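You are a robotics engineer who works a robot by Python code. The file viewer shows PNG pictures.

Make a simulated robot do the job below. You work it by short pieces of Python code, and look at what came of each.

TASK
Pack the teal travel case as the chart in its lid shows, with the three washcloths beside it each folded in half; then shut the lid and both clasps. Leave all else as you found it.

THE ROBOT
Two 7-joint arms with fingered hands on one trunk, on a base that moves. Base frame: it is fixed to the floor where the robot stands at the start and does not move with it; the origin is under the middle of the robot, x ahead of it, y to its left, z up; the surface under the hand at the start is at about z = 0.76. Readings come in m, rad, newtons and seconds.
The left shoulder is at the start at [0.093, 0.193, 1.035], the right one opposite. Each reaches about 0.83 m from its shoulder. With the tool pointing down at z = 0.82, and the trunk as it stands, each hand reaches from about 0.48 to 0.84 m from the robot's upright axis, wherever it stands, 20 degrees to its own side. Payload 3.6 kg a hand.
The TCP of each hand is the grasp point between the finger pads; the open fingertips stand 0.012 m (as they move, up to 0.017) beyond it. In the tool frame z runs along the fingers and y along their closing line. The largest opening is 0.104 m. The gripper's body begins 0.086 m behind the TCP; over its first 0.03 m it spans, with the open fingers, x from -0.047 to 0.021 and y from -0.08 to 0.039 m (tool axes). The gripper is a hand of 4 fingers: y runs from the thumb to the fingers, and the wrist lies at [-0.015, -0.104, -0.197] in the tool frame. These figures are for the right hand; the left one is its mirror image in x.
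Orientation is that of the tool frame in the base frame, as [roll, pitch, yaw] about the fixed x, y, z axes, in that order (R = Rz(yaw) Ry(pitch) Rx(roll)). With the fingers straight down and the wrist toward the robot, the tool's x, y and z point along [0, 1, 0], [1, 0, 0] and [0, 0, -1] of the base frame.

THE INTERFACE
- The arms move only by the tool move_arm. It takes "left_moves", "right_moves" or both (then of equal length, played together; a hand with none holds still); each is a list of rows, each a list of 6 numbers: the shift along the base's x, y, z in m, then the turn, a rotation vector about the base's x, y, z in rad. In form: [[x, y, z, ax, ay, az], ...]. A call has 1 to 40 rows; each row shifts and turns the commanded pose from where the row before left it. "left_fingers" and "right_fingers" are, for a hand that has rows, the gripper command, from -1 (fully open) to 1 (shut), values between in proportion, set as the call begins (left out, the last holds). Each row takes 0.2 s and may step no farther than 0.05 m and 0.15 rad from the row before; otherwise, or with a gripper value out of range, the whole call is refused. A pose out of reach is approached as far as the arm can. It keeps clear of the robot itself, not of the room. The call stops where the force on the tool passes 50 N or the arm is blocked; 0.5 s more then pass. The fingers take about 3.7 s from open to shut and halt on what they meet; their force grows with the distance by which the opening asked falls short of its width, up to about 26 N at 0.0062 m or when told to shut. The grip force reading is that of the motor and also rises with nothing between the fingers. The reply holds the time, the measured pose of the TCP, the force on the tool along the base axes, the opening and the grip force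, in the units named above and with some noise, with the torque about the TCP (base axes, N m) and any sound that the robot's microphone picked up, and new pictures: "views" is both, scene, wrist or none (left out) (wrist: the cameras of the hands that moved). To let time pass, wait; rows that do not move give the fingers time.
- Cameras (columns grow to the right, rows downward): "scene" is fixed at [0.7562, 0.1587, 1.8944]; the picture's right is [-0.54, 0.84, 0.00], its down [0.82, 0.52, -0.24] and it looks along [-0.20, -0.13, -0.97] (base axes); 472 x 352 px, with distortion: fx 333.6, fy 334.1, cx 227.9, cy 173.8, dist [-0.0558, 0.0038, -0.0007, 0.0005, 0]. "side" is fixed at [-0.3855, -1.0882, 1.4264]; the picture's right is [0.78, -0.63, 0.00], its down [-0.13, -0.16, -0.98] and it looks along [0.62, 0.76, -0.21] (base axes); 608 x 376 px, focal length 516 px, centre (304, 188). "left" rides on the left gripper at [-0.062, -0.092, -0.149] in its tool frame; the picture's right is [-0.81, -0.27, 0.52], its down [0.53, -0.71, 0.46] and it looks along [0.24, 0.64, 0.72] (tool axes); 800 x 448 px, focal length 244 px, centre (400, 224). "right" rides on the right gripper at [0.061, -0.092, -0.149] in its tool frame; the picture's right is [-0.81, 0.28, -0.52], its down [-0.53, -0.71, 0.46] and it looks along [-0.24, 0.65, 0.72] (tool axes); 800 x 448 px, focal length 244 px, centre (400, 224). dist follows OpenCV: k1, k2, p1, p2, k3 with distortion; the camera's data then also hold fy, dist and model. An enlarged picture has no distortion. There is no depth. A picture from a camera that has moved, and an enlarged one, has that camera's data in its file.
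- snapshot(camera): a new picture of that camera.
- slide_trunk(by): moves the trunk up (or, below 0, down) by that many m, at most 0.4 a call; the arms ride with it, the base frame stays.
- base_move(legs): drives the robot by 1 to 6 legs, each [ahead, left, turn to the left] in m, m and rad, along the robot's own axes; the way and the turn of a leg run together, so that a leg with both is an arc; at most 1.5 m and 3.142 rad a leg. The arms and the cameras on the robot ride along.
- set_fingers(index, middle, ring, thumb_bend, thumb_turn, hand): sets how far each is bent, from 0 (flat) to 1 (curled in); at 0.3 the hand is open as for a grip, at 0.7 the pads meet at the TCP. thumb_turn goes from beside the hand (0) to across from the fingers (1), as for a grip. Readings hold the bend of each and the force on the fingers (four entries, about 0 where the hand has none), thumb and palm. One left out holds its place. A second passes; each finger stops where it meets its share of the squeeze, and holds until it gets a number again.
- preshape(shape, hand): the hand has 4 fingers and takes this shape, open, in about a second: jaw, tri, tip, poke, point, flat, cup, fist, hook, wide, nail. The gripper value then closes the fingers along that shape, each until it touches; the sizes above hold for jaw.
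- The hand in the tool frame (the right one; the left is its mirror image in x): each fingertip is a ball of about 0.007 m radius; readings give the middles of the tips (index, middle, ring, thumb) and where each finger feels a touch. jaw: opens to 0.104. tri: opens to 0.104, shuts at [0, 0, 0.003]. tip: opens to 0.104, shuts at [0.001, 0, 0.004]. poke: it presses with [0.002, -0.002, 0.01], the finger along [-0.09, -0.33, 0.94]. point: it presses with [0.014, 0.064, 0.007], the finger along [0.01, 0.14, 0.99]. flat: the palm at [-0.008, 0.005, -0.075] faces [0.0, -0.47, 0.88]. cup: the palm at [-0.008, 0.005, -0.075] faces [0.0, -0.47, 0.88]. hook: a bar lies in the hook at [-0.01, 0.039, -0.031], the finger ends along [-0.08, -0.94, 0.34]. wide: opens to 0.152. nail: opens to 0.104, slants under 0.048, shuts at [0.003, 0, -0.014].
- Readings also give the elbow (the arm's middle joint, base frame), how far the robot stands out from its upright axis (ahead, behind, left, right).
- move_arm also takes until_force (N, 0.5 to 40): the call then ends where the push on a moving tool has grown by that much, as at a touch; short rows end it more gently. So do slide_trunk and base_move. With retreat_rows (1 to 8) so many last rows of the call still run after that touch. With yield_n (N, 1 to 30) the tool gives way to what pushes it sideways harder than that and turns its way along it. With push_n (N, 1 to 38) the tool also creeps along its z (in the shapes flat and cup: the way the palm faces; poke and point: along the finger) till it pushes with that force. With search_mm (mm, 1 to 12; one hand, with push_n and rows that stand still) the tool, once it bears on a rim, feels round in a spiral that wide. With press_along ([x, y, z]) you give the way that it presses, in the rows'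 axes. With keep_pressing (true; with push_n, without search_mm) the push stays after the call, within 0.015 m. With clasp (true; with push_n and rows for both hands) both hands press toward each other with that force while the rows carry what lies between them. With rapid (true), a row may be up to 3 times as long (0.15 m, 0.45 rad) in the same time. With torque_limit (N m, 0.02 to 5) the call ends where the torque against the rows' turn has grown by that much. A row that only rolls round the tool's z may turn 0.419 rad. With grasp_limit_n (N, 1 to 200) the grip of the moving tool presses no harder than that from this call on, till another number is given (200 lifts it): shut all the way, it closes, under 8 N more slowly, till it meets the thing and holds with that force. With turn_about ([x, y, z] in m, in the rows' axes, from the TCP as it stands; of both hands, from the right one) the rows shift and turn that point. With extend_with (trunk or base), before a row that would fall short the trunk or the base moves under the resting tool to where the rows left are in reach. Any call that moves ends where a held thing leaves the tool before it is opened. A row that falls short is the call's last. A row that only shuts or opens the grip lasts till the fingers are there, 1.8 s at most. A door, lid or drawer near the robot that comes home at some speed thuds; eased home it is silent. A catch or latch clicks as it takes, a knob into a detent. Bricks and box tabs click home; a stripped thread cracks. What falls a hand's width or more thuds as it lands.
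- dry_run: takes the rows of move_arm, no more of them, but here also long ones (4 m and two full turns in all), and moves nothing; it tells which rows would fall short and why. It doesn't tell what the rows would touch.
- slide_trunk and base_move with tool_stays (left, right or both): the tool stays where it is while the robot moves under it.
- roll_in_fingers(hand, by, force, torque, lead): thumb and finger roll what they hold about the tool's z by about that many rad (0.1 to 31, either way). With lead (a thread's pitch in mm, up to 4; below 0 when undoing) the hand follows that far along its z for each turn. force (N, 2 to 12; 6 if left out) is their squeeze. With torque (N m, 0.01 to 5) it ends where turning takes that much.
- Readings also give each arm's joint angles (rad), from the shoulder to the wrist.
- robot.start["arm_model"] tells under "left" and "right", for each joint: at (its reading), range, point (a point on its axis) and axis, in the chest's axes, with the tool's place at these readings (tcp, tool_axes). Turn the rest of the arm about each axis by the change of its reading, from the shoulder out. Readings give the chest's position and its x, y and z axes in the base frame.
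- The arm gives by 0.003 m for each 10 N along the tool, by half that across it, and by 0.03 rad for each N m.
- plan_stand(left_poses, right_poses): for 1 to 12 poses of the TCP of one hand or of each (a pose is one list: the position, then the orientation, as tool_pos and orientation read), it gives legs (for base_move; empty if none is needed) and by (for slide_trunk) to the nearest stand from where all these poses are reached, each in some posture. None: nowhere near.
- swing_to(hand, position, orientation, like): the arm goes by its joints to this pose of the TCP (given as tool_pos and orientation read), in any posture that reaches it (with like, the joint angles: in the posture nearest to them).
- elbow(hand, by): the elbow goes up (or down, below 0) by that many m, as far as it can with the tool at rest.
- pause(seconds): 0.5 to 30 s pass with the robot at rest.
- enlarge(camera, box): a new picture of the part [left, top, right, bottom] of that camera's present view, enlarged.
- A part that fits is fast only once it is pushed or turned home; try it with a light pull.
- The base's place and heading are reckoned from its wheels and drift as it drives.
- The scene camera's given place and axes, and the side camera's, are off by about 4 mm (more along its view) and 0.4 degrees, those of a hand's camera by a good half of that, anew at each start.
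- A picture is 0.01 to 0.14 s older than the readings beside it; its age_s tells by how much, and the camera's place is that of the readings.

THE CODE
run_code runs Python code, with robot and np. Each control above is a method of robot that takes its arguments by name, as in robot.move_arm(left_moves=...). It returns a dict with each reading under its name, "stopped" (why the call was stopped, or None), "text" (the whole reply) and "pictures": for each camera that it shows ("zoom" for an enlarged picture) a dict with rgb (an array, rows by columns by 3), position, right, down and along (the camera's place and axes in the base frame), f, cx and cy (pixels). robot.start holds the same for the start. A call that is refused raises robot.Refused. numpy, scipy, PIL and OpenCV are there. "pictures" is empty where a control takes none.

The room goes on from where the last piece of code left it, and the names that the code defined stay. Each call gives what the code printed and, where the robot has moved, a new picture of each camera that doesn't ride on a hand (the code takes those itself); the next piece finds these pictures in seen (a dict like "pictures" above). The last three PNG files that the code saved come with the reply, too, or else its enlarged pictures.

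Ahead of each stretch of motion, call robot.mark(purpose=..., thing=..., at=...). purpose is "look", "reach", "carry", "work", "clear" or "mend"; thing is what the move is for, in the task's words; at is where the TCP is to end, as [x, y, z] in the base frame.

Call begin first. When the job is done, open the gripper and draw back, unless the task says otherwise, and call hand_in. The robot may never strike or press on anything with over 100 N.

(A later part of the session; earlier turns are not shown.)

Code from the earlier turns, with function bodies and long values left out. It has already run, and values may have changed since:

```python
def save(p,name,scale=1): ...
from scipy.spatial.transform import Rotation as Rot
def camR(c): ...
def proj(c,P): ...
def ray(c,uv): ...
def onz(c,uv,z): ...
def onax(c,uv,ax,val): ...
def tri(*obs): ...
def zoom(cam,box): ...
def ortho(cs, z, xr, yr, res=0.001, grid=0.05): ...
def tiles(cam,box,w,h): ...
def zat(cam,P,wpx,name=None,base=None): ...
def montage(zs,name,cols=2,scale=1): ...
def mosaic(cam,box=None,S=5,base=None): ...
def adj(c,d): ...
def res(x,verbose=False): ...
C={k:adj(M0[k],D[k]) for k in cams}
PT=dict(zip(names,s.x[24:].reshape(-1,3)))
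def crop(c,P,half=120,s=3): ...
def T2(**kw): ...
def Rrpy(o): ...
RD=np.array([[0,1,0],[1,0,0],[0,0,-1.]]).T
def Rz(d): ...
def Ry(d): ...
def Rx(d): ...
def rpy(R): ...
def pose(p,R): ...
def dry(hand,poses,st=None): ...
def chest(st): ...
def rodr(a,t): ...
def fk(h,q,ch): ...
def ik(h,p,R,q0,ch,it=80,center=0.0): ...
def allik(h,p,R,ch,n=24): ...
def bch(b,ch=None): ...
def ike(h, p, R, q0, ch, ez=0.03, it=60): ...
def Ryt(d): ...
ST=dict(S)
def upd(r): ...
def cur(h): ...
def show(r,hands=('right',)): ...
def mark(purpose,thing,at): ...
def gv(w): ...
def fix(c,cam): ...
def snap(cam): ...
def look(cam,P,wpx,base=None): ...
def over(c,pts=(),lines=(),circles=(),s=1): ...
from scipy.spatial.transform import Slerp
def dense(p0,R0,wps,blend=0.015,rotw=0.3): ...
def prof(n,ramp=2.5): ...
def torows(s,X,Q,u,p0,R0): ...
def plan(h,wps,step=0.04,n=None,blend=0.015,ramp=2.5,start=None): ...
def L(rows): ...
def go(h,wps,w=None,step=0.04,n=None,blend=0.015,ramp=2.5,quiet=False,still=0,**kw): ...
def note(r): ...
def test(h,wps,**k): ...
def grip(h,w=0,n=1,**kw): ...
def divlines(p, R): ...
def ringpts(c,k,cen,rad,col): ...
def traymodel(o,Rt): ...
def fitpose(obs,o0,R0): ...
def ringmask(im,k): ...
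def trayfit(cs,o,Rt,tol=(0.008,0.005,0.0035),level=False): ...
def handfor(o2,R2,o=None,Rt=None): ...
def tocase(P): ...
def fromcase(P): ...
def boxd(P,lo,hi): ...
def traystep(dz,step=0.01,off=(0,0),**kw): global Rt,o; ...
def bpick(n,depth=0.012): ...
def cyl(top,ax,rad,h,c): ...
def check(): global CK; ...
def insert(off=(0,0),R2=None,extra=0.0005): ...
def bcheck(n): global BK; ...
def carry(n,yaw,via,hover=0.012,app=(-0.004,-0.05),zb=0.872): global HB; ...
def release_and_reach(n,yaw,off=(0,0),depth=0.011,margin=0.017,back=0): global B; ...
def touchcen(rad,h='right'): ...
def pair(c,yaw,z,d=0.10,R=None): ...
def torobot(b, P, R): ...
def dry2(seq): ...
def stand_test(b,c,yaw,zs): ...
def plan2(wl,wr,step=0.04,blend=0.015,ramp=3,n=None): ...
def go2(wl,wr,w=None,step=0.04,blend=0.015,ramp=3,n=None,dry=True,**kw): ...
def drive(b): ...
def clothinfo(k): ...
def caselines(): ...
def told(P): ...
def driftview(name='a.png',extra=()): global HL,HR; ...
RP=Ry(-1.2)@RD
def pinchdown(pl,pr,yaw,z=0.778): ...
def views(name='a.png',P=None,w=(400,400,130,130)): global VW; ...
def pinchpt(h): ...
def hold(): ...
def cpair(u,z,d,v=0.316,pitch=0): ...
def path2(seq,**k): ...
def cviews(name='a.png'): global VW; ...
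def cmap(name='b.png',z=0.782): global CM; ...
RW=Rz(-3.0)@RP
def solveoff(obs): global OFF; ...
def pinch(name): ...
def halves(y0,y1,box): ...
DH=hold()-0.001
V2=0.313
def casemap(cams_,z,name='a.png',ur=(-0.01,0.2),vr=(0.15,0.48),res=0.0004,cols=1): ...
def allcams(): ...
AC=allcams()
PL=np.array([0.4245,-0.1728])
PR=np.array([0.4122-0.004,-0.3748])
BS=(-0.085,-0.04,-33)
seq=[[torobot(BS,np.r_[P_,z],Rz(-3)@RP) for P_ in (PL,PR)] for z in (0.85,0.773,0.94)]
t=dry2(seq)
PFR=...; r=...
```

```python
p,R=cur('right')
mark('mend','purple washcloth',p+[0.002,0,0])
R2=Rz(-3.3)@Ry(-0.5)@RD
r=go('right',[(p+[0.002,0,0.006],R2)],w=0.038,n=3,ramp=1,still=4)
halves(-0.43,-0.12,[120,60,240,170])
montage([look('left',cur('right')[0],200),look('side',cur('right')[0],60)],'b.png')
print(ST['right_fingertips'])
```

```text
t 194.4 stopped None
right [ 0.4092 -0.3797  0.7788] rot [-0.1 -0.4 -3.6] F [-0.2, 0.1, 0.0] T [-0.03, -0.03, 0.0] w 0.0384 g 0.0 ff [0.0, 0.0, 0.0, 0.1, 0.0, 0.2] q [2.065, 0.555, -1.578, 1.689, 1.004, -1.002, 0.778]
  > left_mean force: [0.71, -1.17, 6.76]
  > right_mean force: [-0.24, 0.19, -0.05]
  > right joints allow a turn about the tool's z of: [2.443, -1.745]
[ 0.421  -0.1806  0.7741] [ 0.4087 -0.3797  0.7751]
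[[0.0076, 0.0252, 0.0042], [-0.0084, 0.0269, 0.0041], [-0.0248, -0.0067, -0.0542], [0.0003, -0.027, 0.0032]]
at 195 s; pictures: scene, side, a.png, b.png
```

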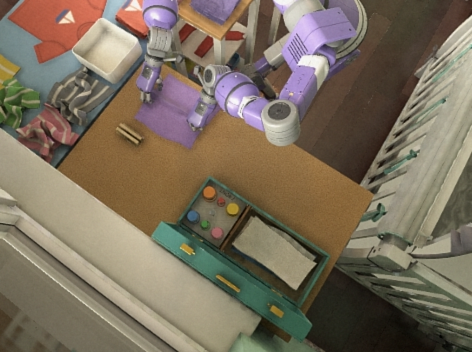

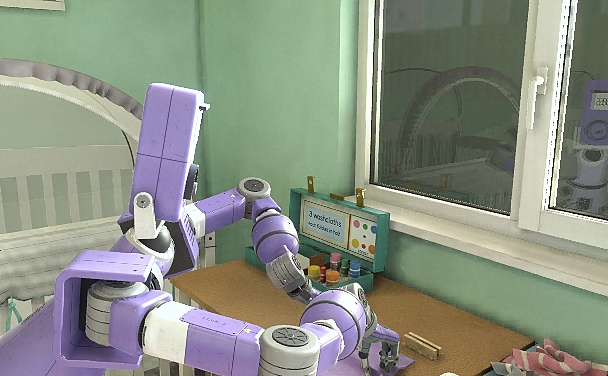

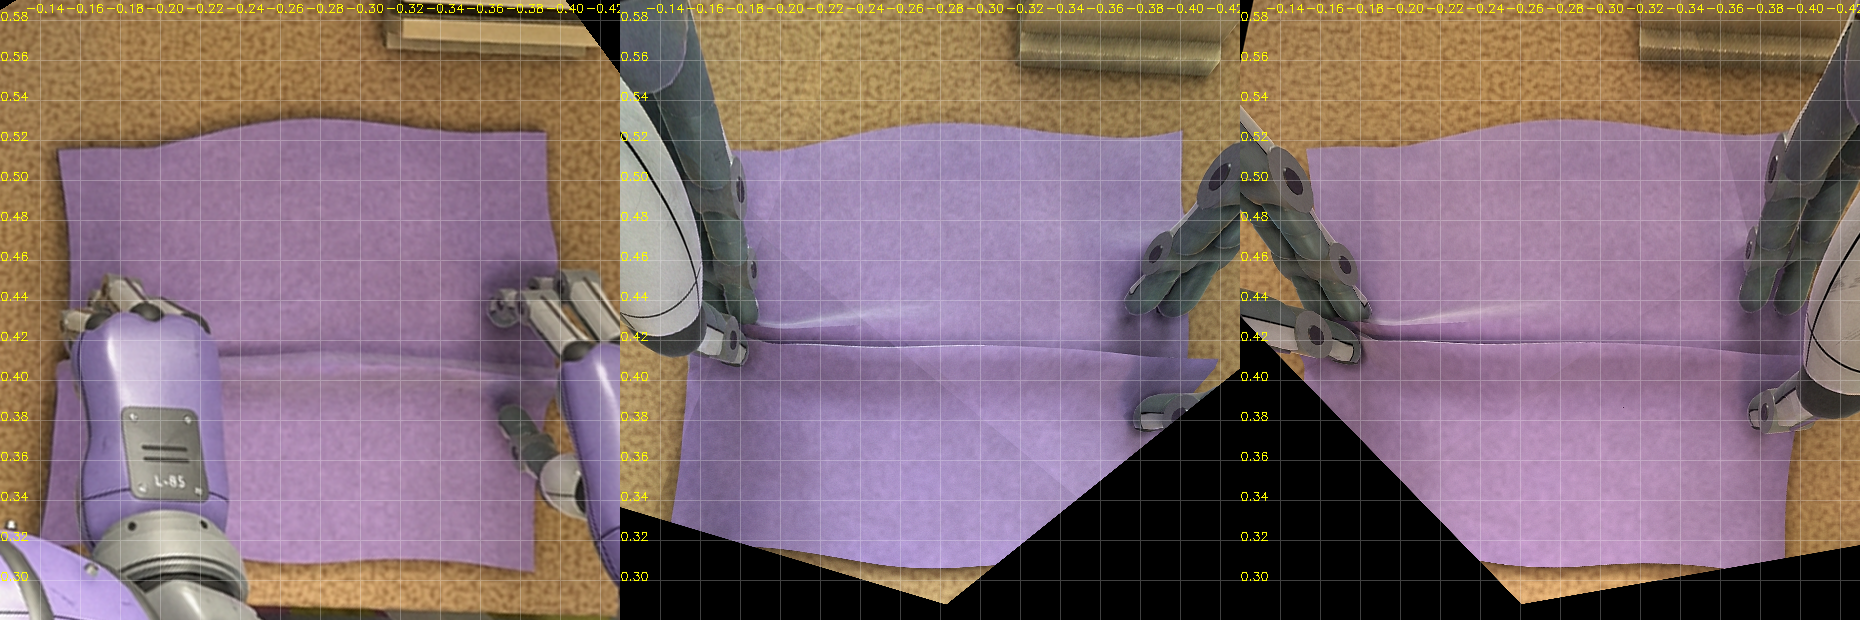

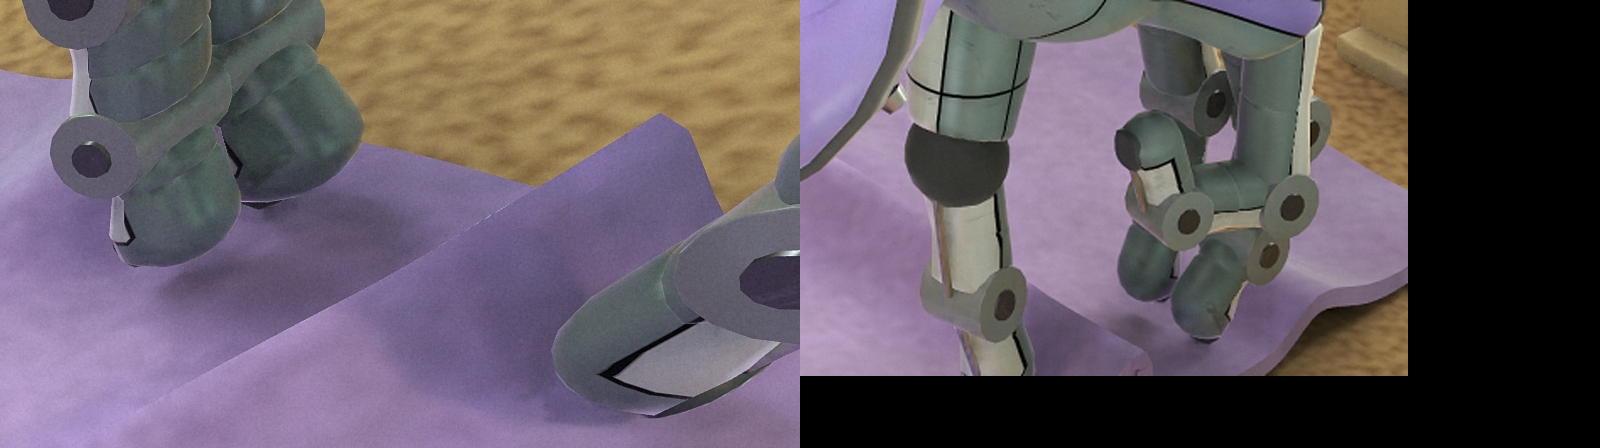

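```python
p,R=cur('right')
r=go('right',[(np.r_[0.4135,-0.3795,0.777],R2)],n=2,ramp=1)
r=upd(robot.move_arm(right_moves=[[0.]*6]*4,push_n=4));show(r)
r=upd(robot.move_arm(right_moves=[[0.]*6]*9,right_fingers=1,push_n=4));show(r,('left','right'))
print(ST['right_fingertips'])
halves(-0.43,-0.12,[120,60,240,170])
montage([look('left',cur('right')[0],200),look('side',cur('right')[0],60),look('right',cur('left')[0],200)],'b.png')
```

```text
t 195.8 stopped None
right [ 0.4129 -0.3802  0.7769] rot [ 0.1 -0.8 -3.2] F [-0.2, 0.2, 0.1] T [-0.02, -0.02, -0.01] w 0.0384 g 0.0 ff [0.1, 0.0, 0.0, 0.0, 0.0, 0.0] q [2.059, 0.548, -1.576, 1.672, 1.005, -0.986, 0.764]
  > right joints allow a turn about the tool's z of: [2.269, -1.745]
t 197.1 stopped None
right [ 0.4132 -0.3798  0.7745] rot [ 0.1 -0.8 -3.2] F [-0.1, 0.0, 4.1] T [-0.03, 0.06, -0.01] w 0.0392 g 0.0 ff [0.1, 0.0, 0.0, 0.0, 0.0, 0.0] q [2.053, 0.546, -1.576, 1.67, 0.998, -0.983, 0.766]
t 201.1 stopped None
left [ 0.4247 -0.1793  0.7784] rot [-0.5 -1.1 -3.2] F [0.8, -1.6, 7.6] T [0.02, 0.05, 0.02] w 0.0 g 25.7 ff [0.0, 0.0, 0.0, 0.0, 0.0, 0.1] q [-0.663, 2.436, 1.025, 2.189, 0.918, -1.454, 2.117]
right [ 0.4137 -0.379   0.7754] rot [ 0.1 -0.8 -3.2] F [-0.5, 1.2, 4.2] T [-0.03, 0.02, -0.02] w 0.0 g 25.9 ff [0.1, 0.0, 0.1, 0.0, 0.0, 0.0] q [2.054, 0.545, -1.576, 1.669, 1.0, -0.984, 0.766]
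[[0.008, -0.0007, 0.0034], [-0.0093, 0.0009, 0.0042], [-0.0254, -0.0043, -0.0658], [0.0, -0.0179, 0.003]]
[ 0.4212 -0.1789  0.7747] [ 0.4048 -0.3788  0.7719]
at 201 s; pictures: scene, side, a.png, b.png
```

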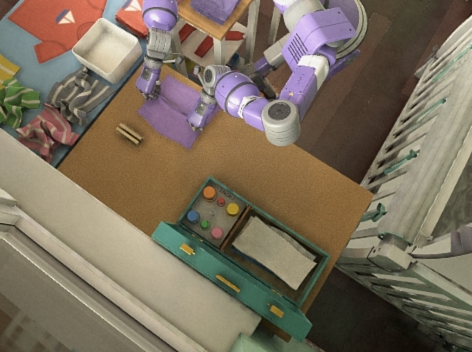

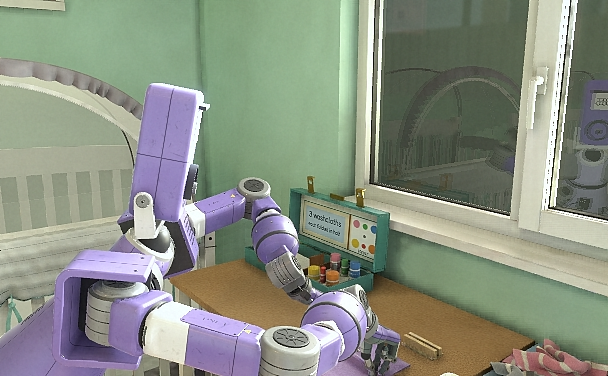

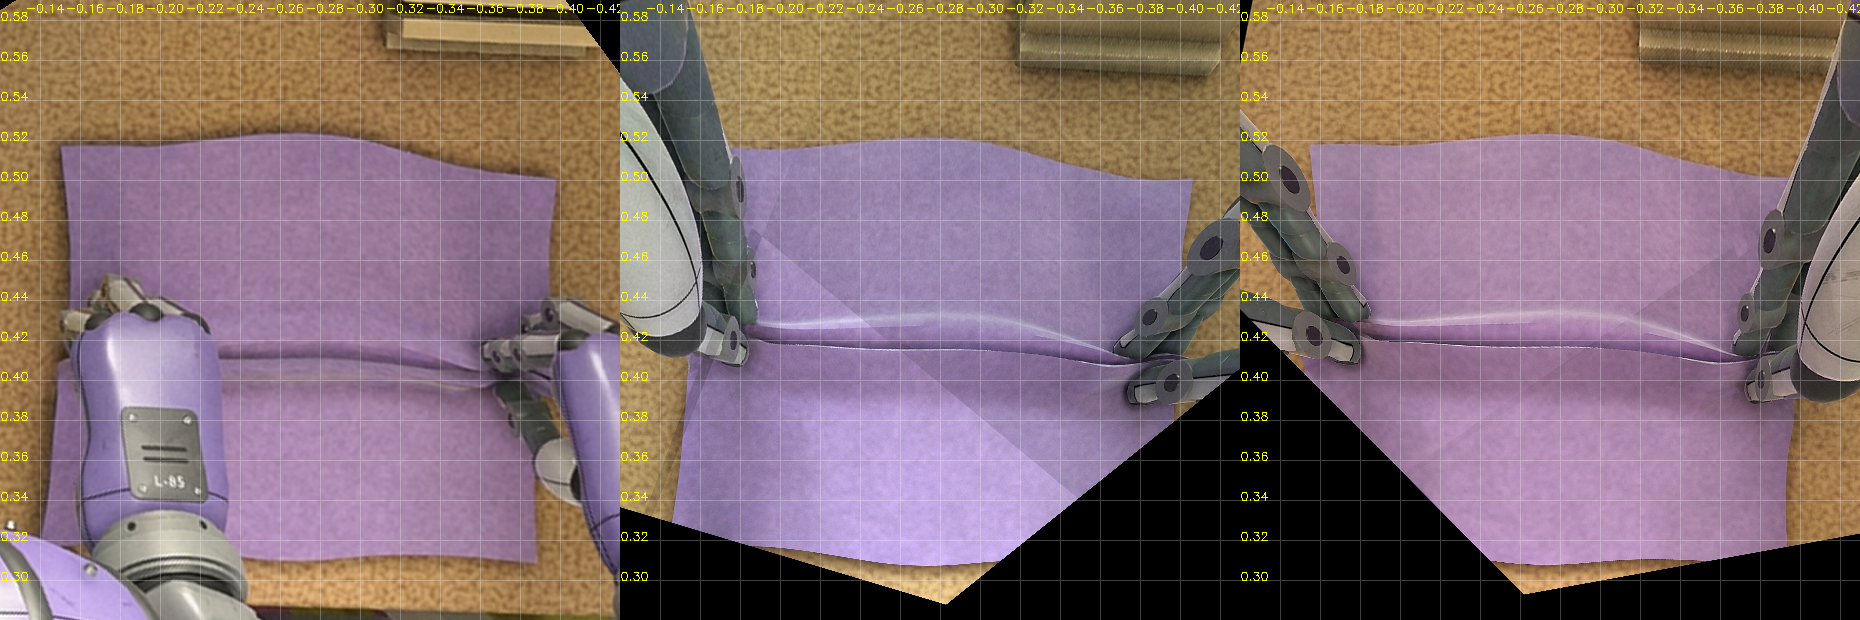

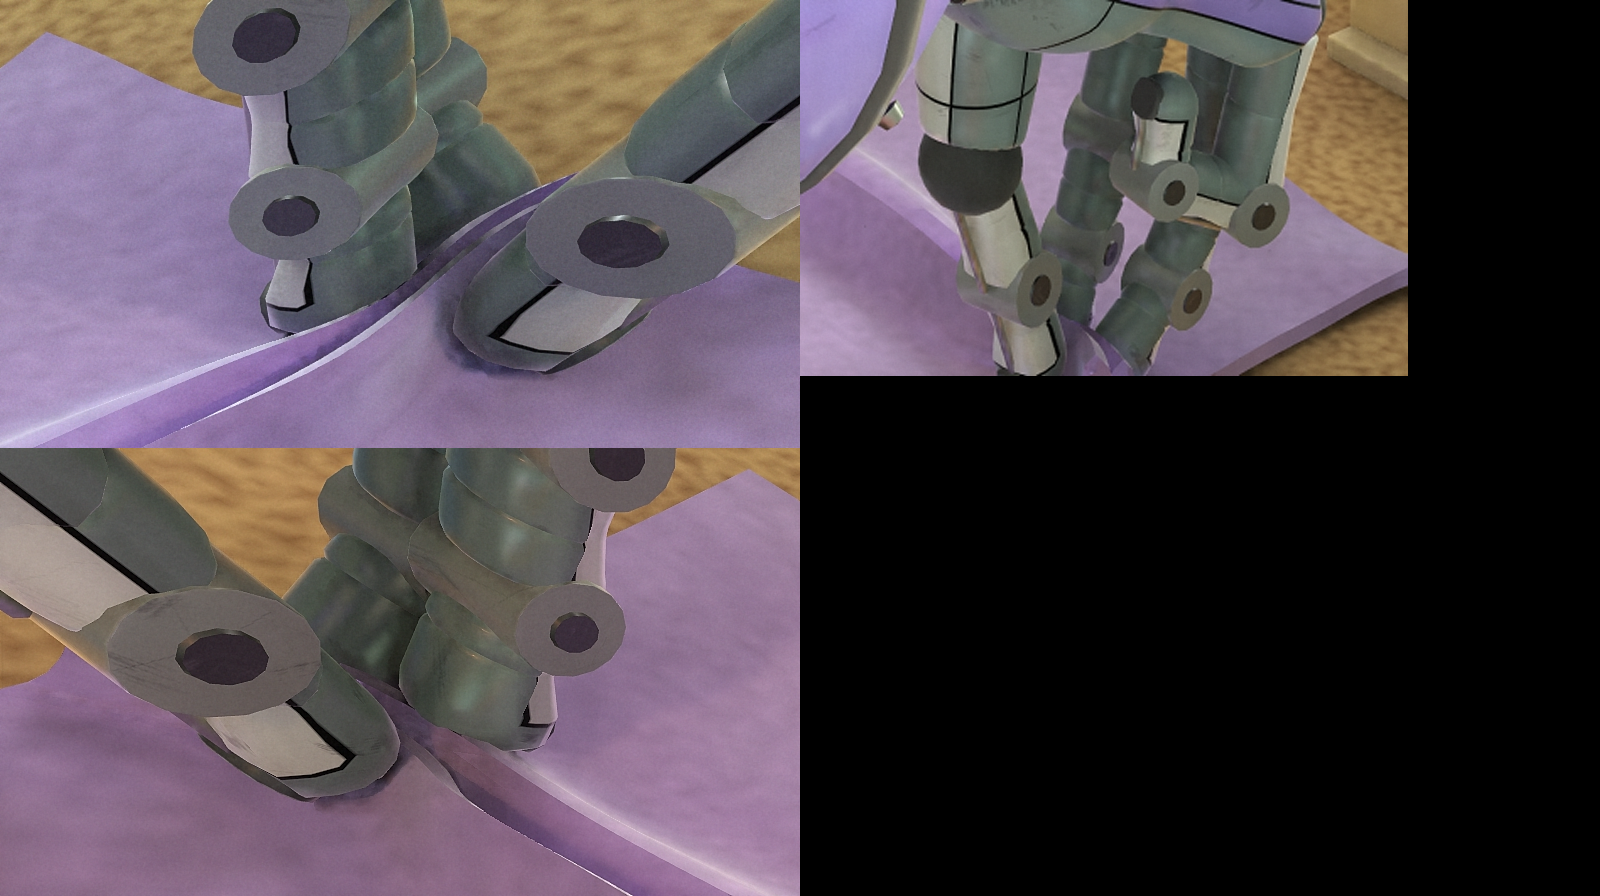

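```python
DH=hold()-0.001
pl,Rl=cur('left');pr,Rr=cur('right');c0=(pl+pr)/2;e=(pl-pr)/np.linalg.norm(pl-pr);y0=np.degrees(np.arctan2(-e[0],e[1]));print(DH,y0)
BP=(0.055,0.015,1.5)
fin=[torobot(BP,*x) for x in cpair(-0.005,0.945,DH)]
c1=(fin[0][0]+fin[1][0])/2;e1=fin[0][0]-fin[1][0];y1=np.degrees(np.arctan2(-e1[0],e1[1]));print(c1,y1)
def pr2(c,z,t):
    ya=y0+(y1-y0)*t;ee=Rz(ya)@np.array([0,1.,0]);c=np.r_[c[:2],z]
    return [(c+s*DH*ee,Slerp([0,1],Rot.from_matrix([R0,f[1]]))(t).as_matrix()) for s,R0,f in ((1,Rl,fin[0]),(-1,Rr,fin[1]))]
seq=[pr2(c0,0.83,0),pr2(c0,0.90,0)]+[pr2(c0+(c1-c0)*t,0.90+0.045*min(1,t*3),t) for t in np.linspace(0.1,1,10)]
mark('carry','purple washcloth',fromcase([0.13,0.316,0.825]))
r=path2(seq,step=0.025,ramp=3,blend=0.012)
views(w=(0,0,130,150))
```

```text
0.0990013624907181 -3.1528158038129175
[ 0.4924 -0.1088  0.945 ] -35.93167168182207
t 204.7 stopped None
left [ 0.5499 -0.0278  0.9415] rot [  0.4   0.5 -35.6] F [-0.1, -0.3, 0.0] T [0.03, 0.01, 0.01] w 0.0 g 26.2 ff [0.1, 0.0, 0.1, 0.0, 0.1, 0.0] q [-0.253, 1.787, 1.129, 1.902, 1.471, -1.183, 0.513]
right [ 0.4342 -0.1896  0.9417] rot [ -0.1   0.2 -36. ] F [-0.1, 0.2, -0.3] T [-0.03, -0.05, 0.0] w 0.0 g 26.2 ff [0.1, 0.0, 0.1, 0.0, 0.1, 0.0] q [2.496, -0.07, -1.552, 1.494, 1.222, -1.623, 1.606]
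  > left joints allow a turn about the tool's z of: [2.094, -2.443]
  > right joints allow a turn about the tool's z of: [0.698, -2.443]
elbows [0.321, 0.282, 1.084] [0.163, -0.368, 1.125]
at 206 s; pictures: scene, side, a.png
```

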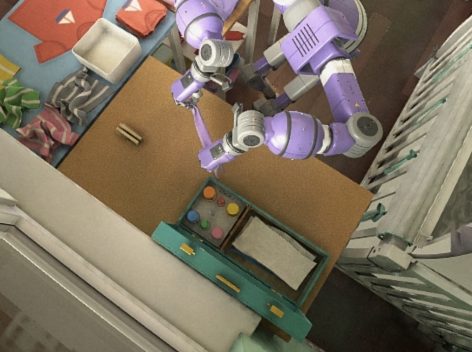

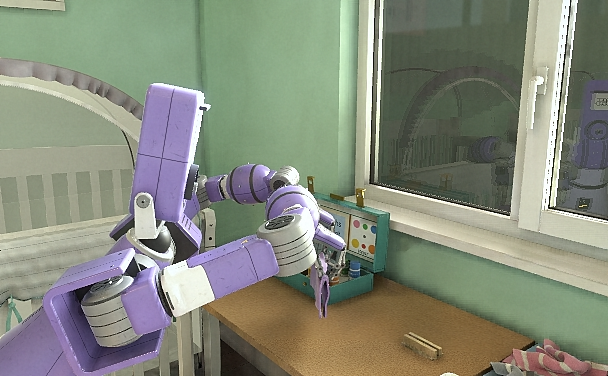

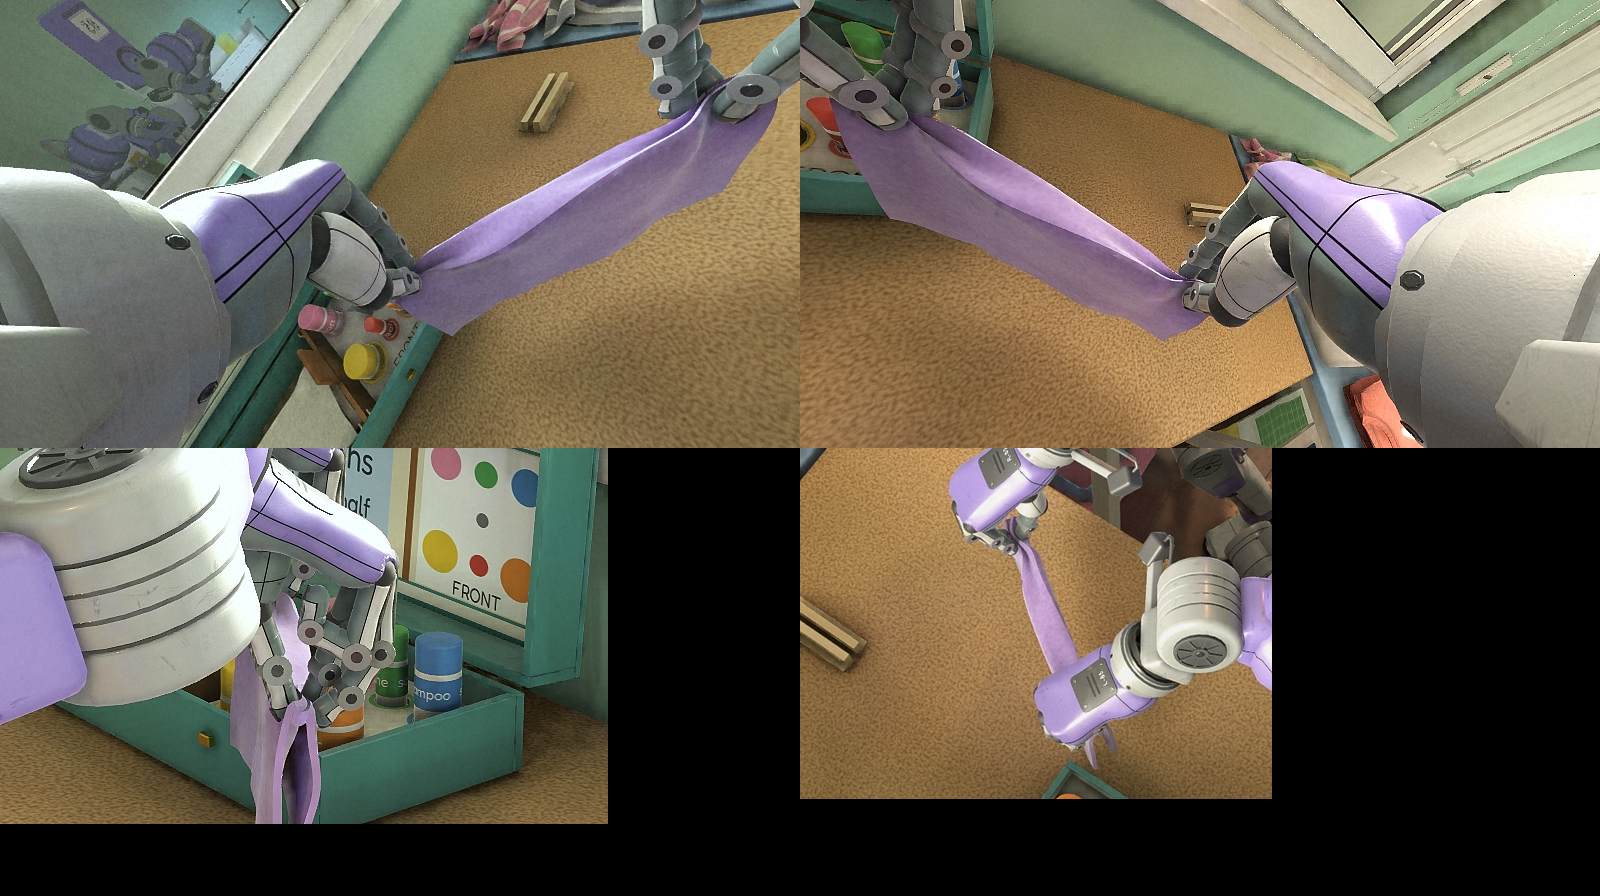

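```python
a=look('side',cur('right')[0]-[0,0,0.05],90);print('hem',onax(a,(304,330),1,-0.21))
drive(BP)
driftview('b.png')
save(a,'a.png',1.3)
print('elbows',ST['left_elbow'],ST['right_elbow'],tocase(cur('left')[0]),tocase(cur('right')[0]))
```

```text
hem [ 0.4149 -0.21    0.8479]
t 209.0 stopped stopped in leg 1: the held thing left the tool; the commanded pose is now the measured one
left [0.5977 0.2687 0.9415] rot [  0.4   0.5 -11.4] F [0.1, 0.1, 0.0] T [-0.01, 0.01, -0.01] w 0.0 g 26.5 ff [0.1, 0.0, 0.0, 0.1, 0.1, 0.0] q [-0.253, 1.785, 1.129, 1.901, 1.477, -1.18, 0.501]
right [0.5599 0.073  0.9423] rot [ -0.1   0.2 -11.3] F [-0.1, 0.2, -0.3] T [-0.03, -0.02, -0.02] w 0.0 g 25.6 ff [0.1, 0.0, 0.1, 0.1, 0.0, 0.1] q [2.496, -0.068, -1.55, 1.496, 1.222, -1.625, 1.604]
  > stopped in leg 1: the held thing left the tool; the commanded pose is now the measured one
base [0.0246, -0.0093, -0.139]
elbows [0.26, 0.455, 1.084] [0.388, -0.203, 1.125] [[0.0195 0.2994 0.9415]] [[-0.0123  0.1027  0.9423]]
at 210 s; pictures: scene, side, b.png, a.png
```

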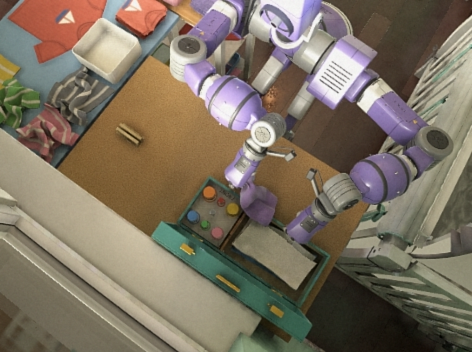

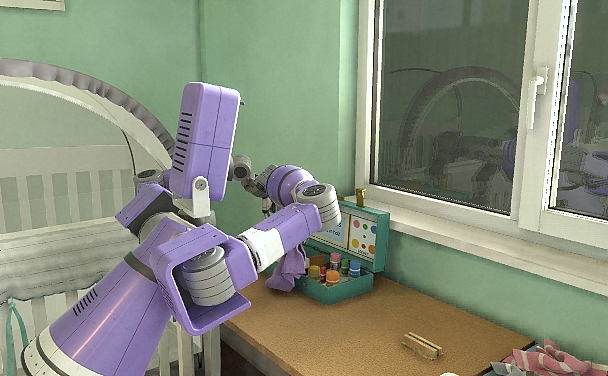

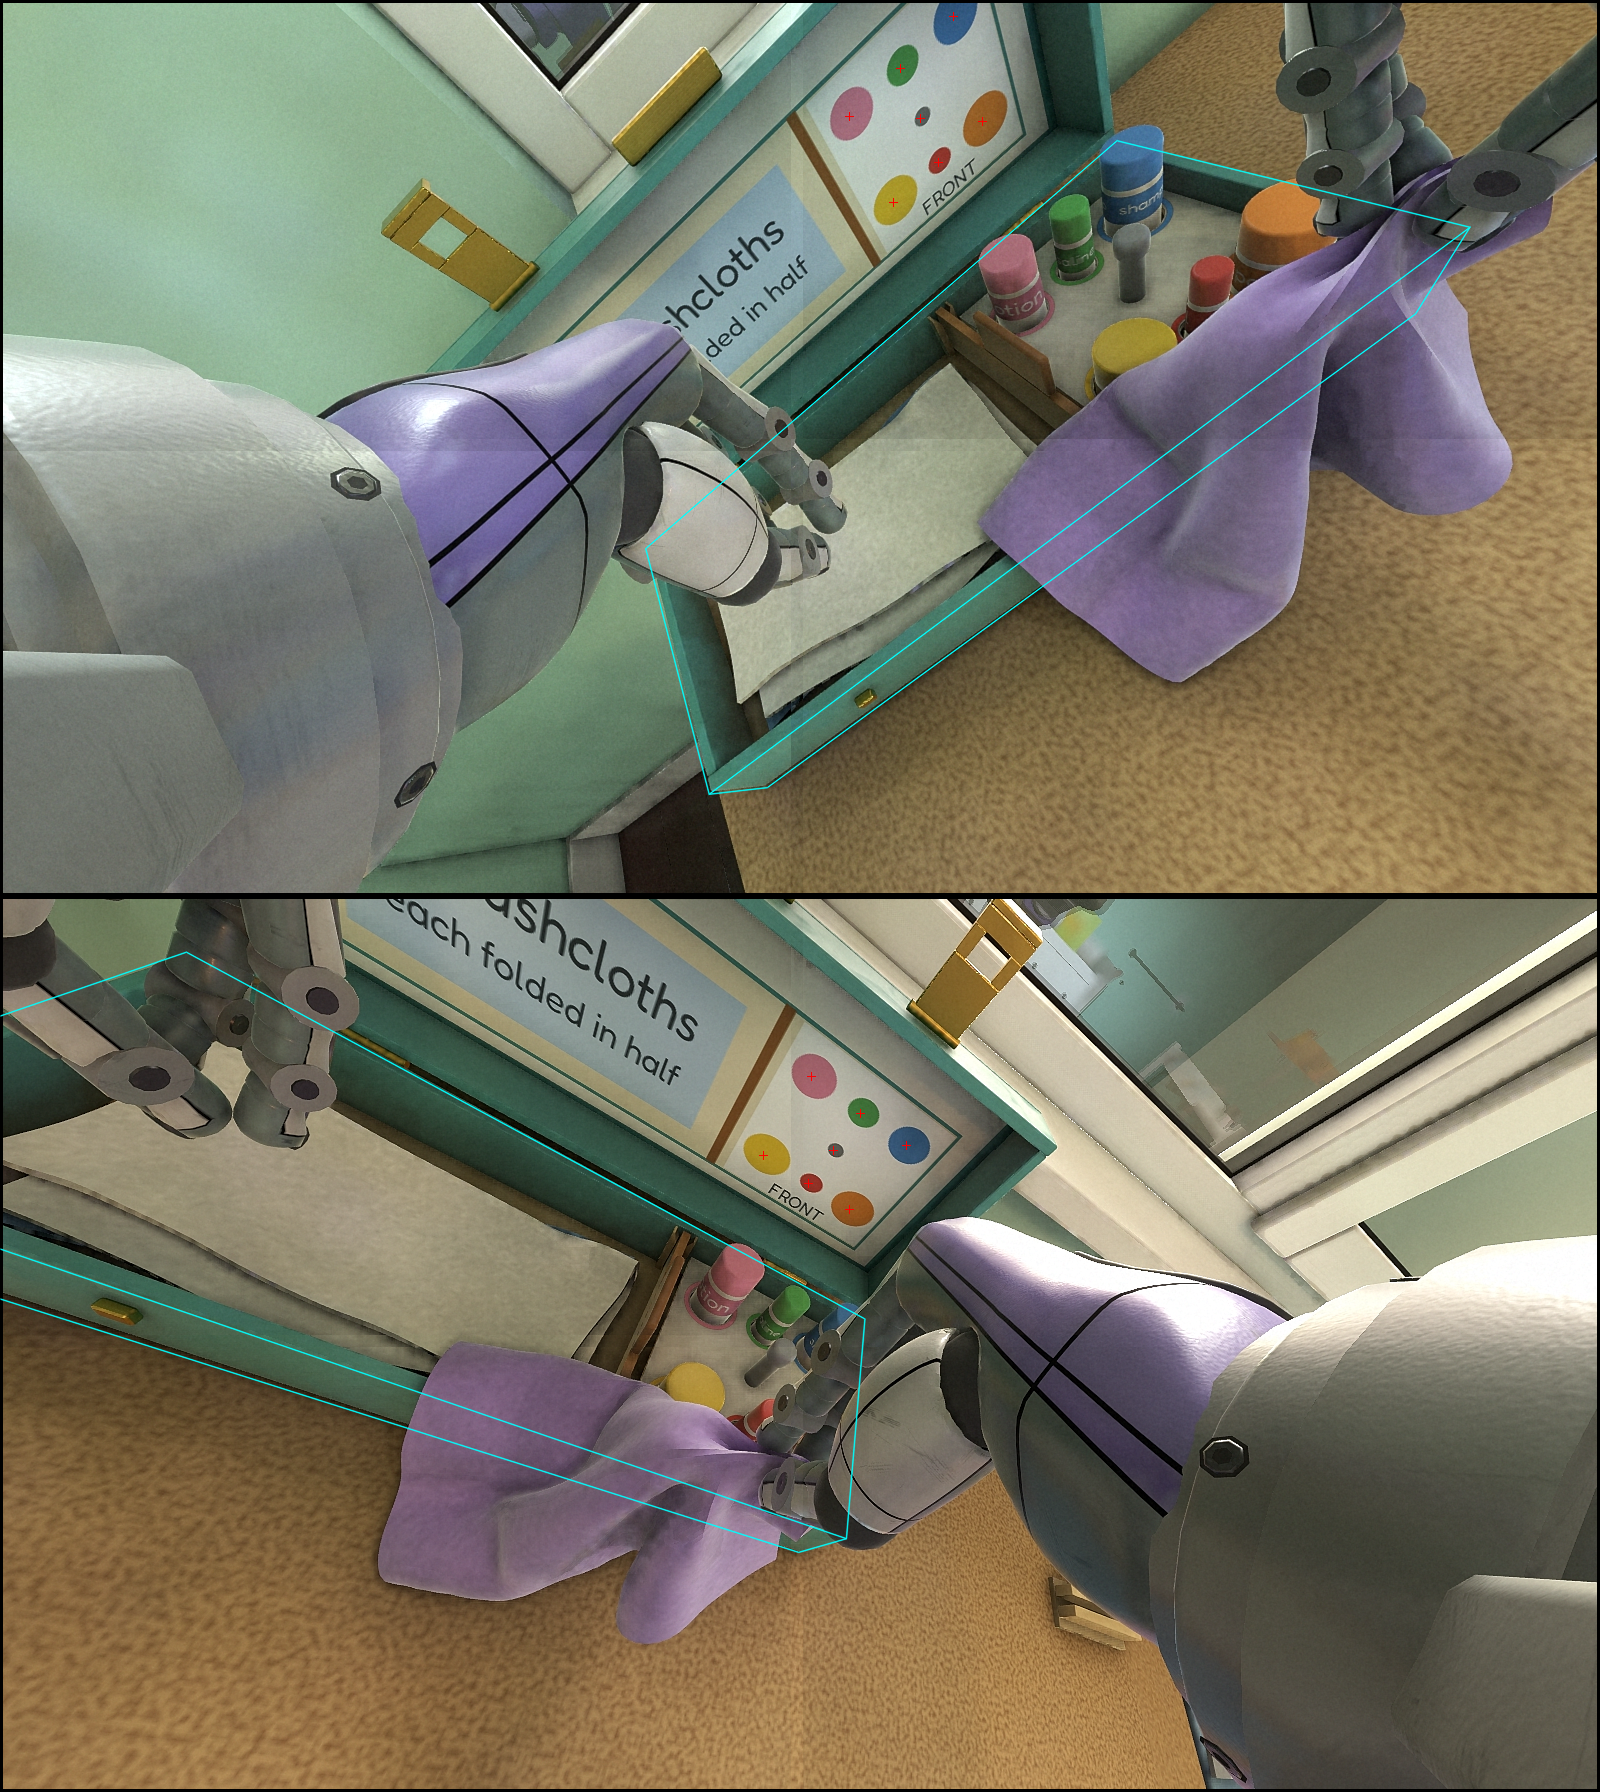

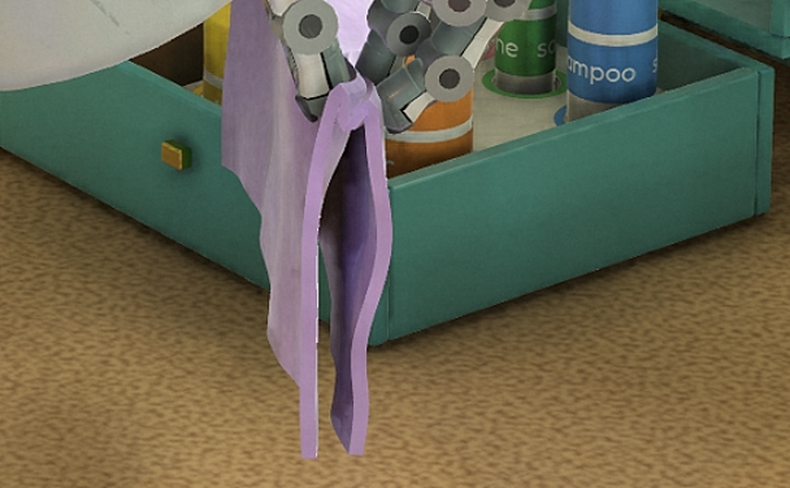

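```python
solveoff([(HL,PT['dp'],(851.5,113)),(HL,PT['dy'],(895.5,199.5)),(HL,PT['do'],(985,118)),(HR,PT['dp'],(814,1076-896)),(HR,PT['db'],(909,1145-896)),(HR,PT['dy'],(767,1154-896)),(HL,fromcase([0,.468,.82]),(709,793))])
P=np.array([0.55,0.14,0.84])
montage([look('side',P,90),look('scene',P,90),look('left',P,330),look('right',P,330)],'a.png',scale=1.2)
print(ST['left_fingertips'],ST['right_fingertips'])
```

```text
OFF [ 0.0027 -0.0073 -0.2046] [-0.3  0.2 -0.5  0.9 -1.   0.9 -0.   1.9 -0.2  1.  -0.6  1.8  3.9 -1.7 -0.7] at case [ 0.0037 -0.0097  0.    ]
[[-0.0106, -0.0002, 0.0021], [0.0113, -0.0097, -0.008], [0.0249, -0.0048, -0.0659], [-0.003, 0.0093, -0.0052]] [[0.0075, -0.0007, 0.0033], [-0.0091, 0.0013, 0.0055], [-0.0254, -0.0043, -0.0658], [-0.0002, -0.0182, 0.0023]]
at 210 s; pictures: a.png
```

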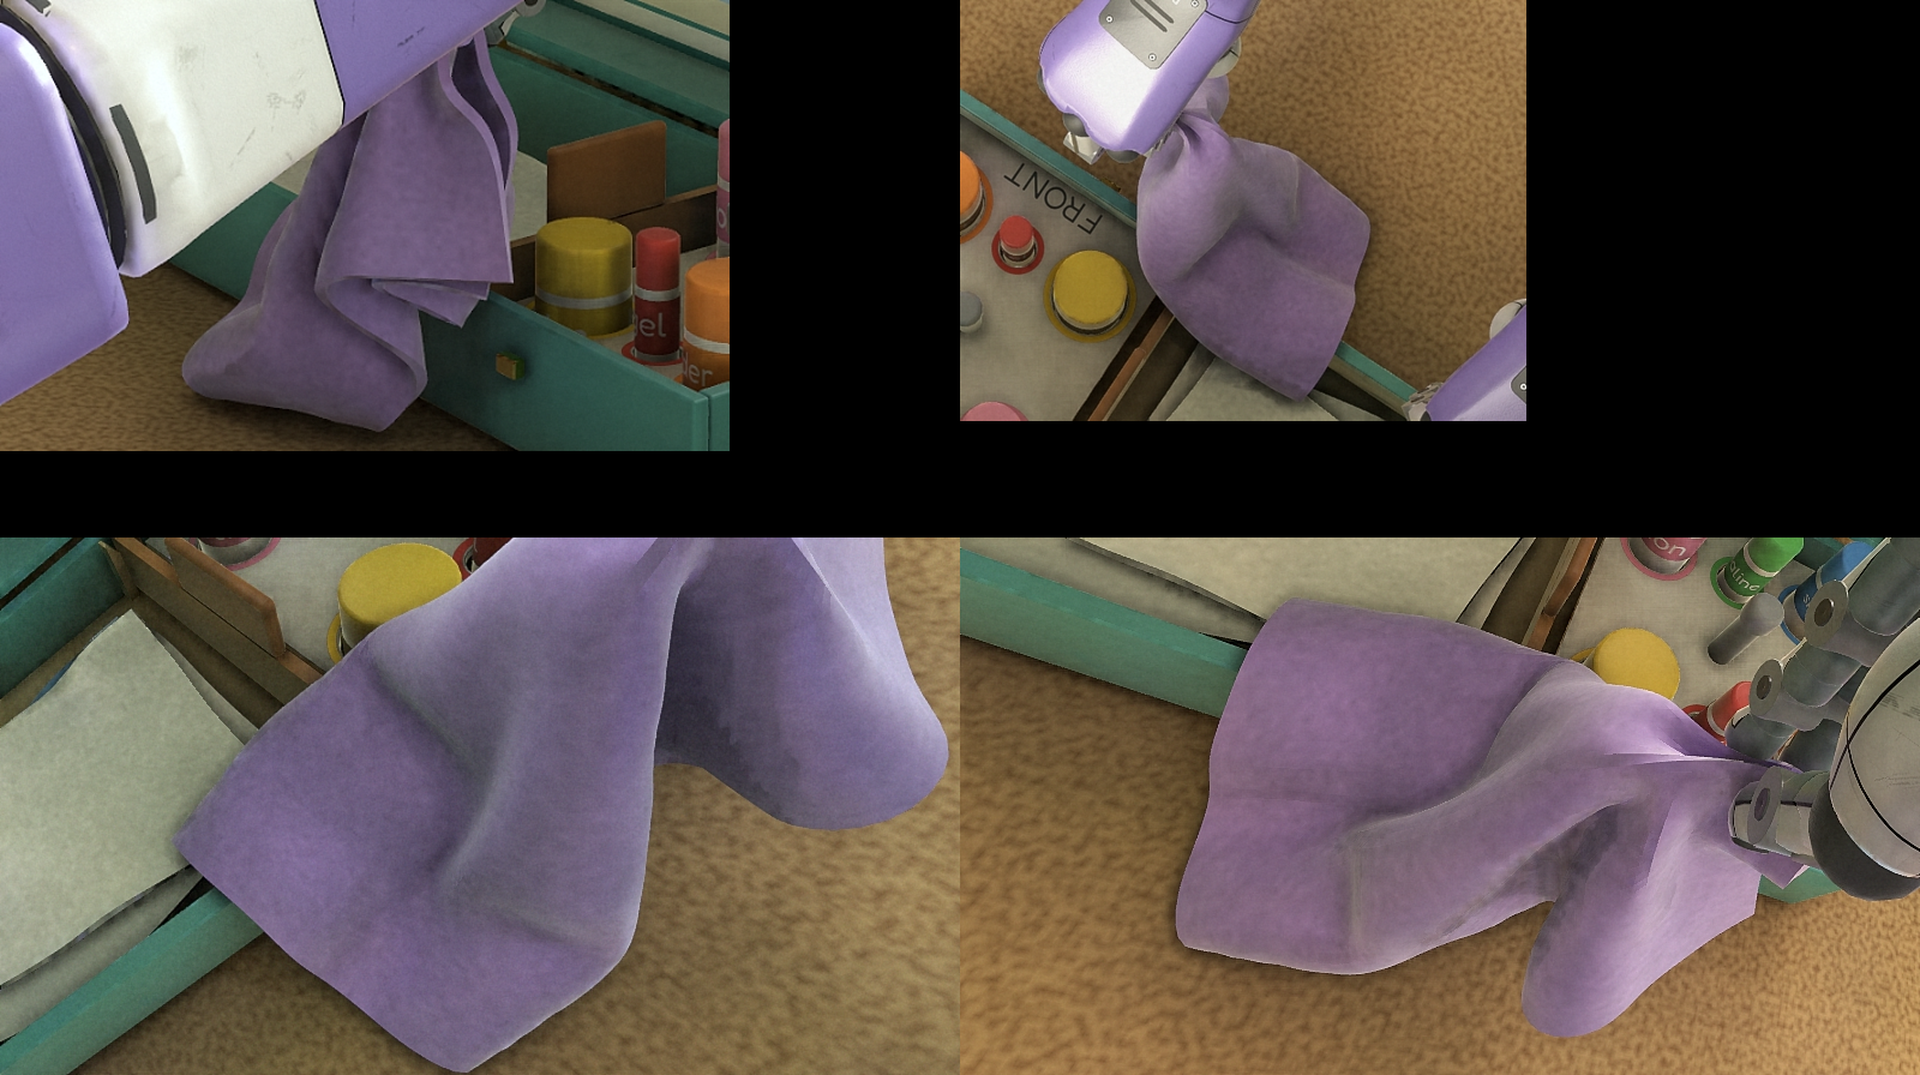

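```python
p,R=cur('right')
tgt=np.array([0.475,0.055,1.045])
mark('mend','purple washcloth',tgt)
wp=[(p+[-0.02,0,0.06],R),(tgt,Rz(-8)@RD)]
test('right',wp)
r=go('right',wp,step=0.018,ramp=3)
P=tgt-[0,0,0.14]
HV=[look('side',P,170),look('scene',P,130),snap('left'),snap('right')]
montage(HV,'a.png',scale=1.2)
```

```text
6 rows: every row is in reach
t 212.3 stopped None
right [0.4752 0.0543 1.0455] rot [-0.1  0.  -8.2] F [-0.1, 0.1, -0.4] T [-0.03, -0.03, -0.04] w 0.0 g 26.2 ff [0.0, 0.1, 0.1, 0.0, 0.0, 0.0] q [2.721, 0.031, -1.381, 1.698, 1.468, -1.777, 1.648]
  > right joints allow a turn about the tool's z of: [0.873, -2.793]
at 216 s; pictures: scene, side, a.png
```

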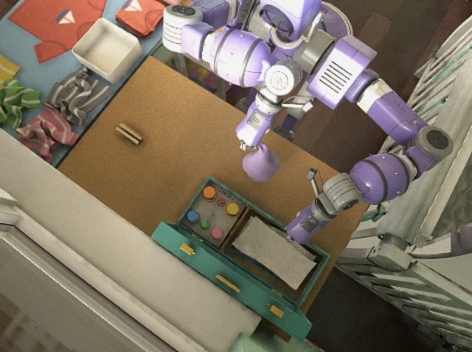

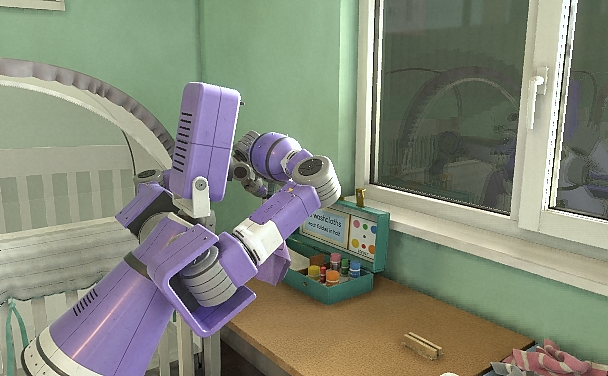

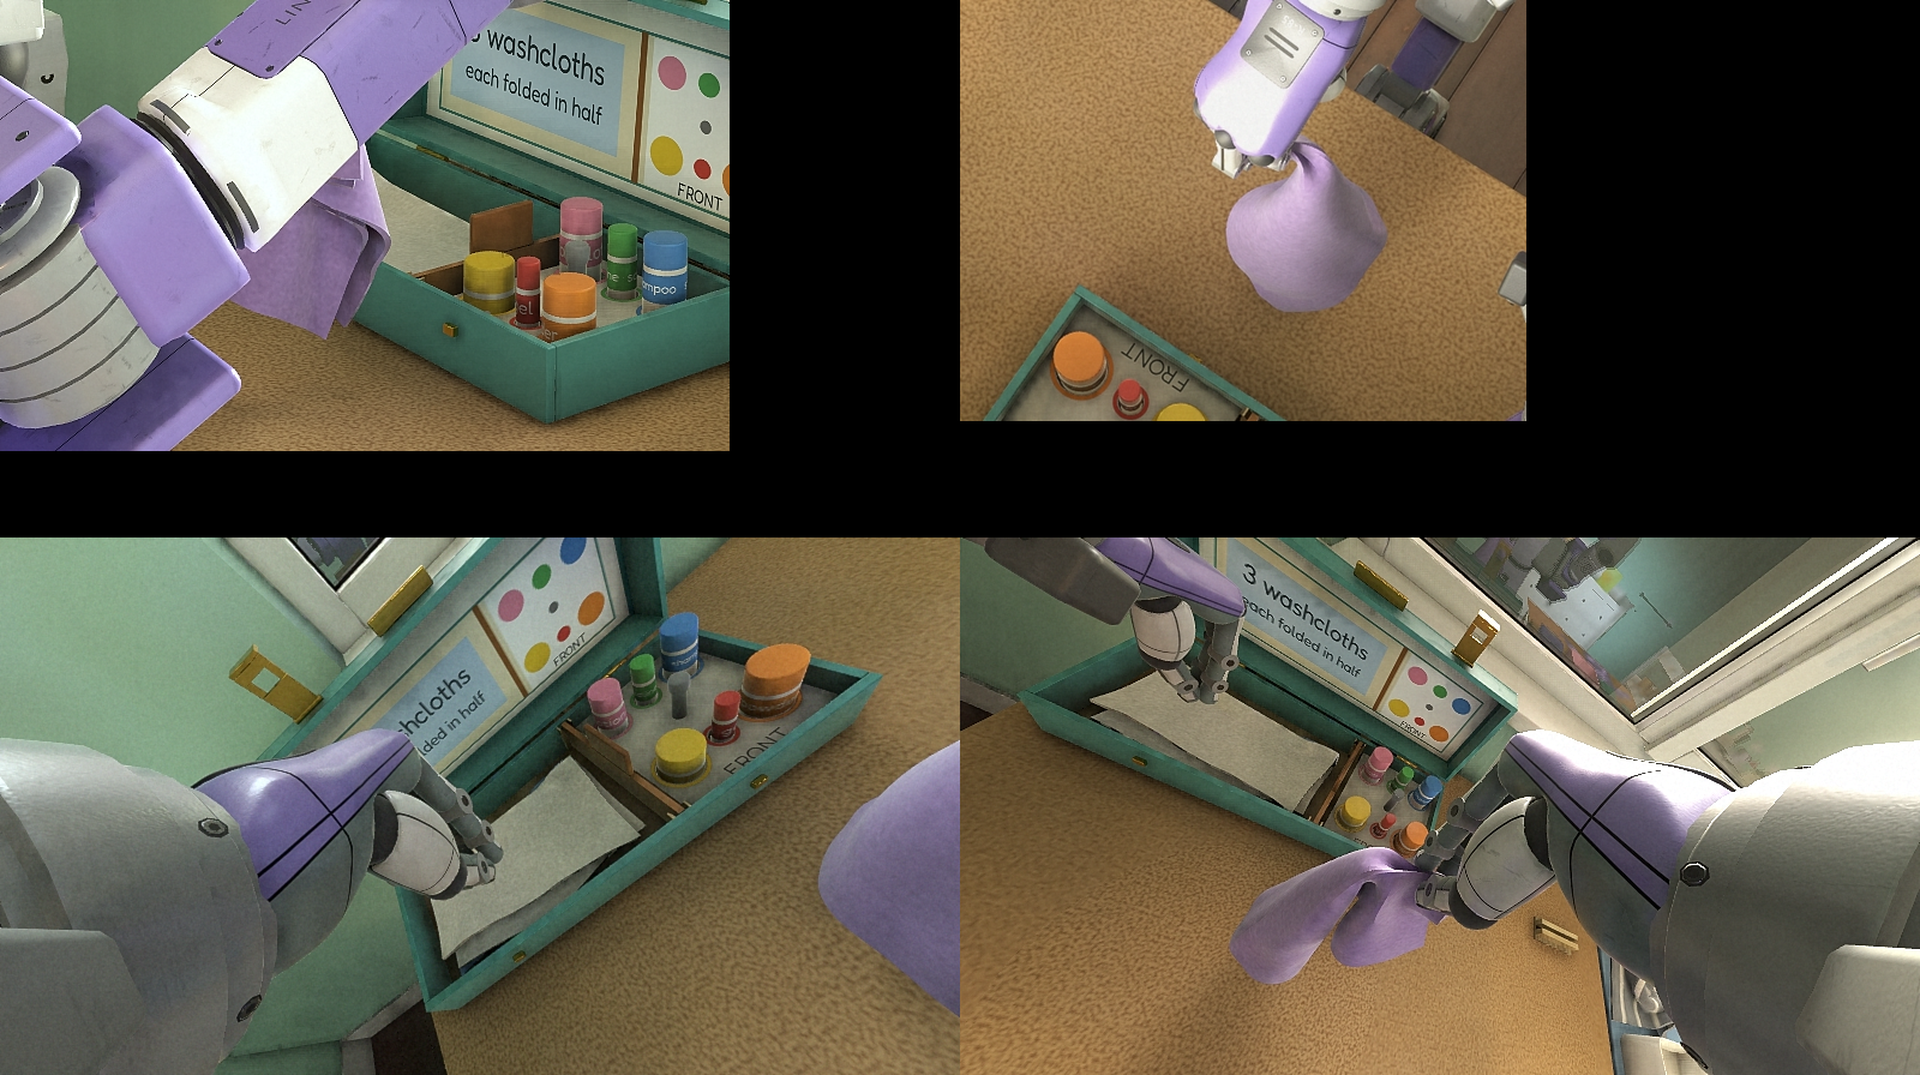

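```python
P=tgt-[0,0,0.17]
HV=[look('side',P,85),look('scene',P+[0,0.02,0.05],70),look('right',P+[0,0.02,0.05],260),look('left',[0.47,0.11,0.88],300)]
montage(HV,'a.png',scale=1.2)
```

```text
at 217 s; pictures: a.png
```

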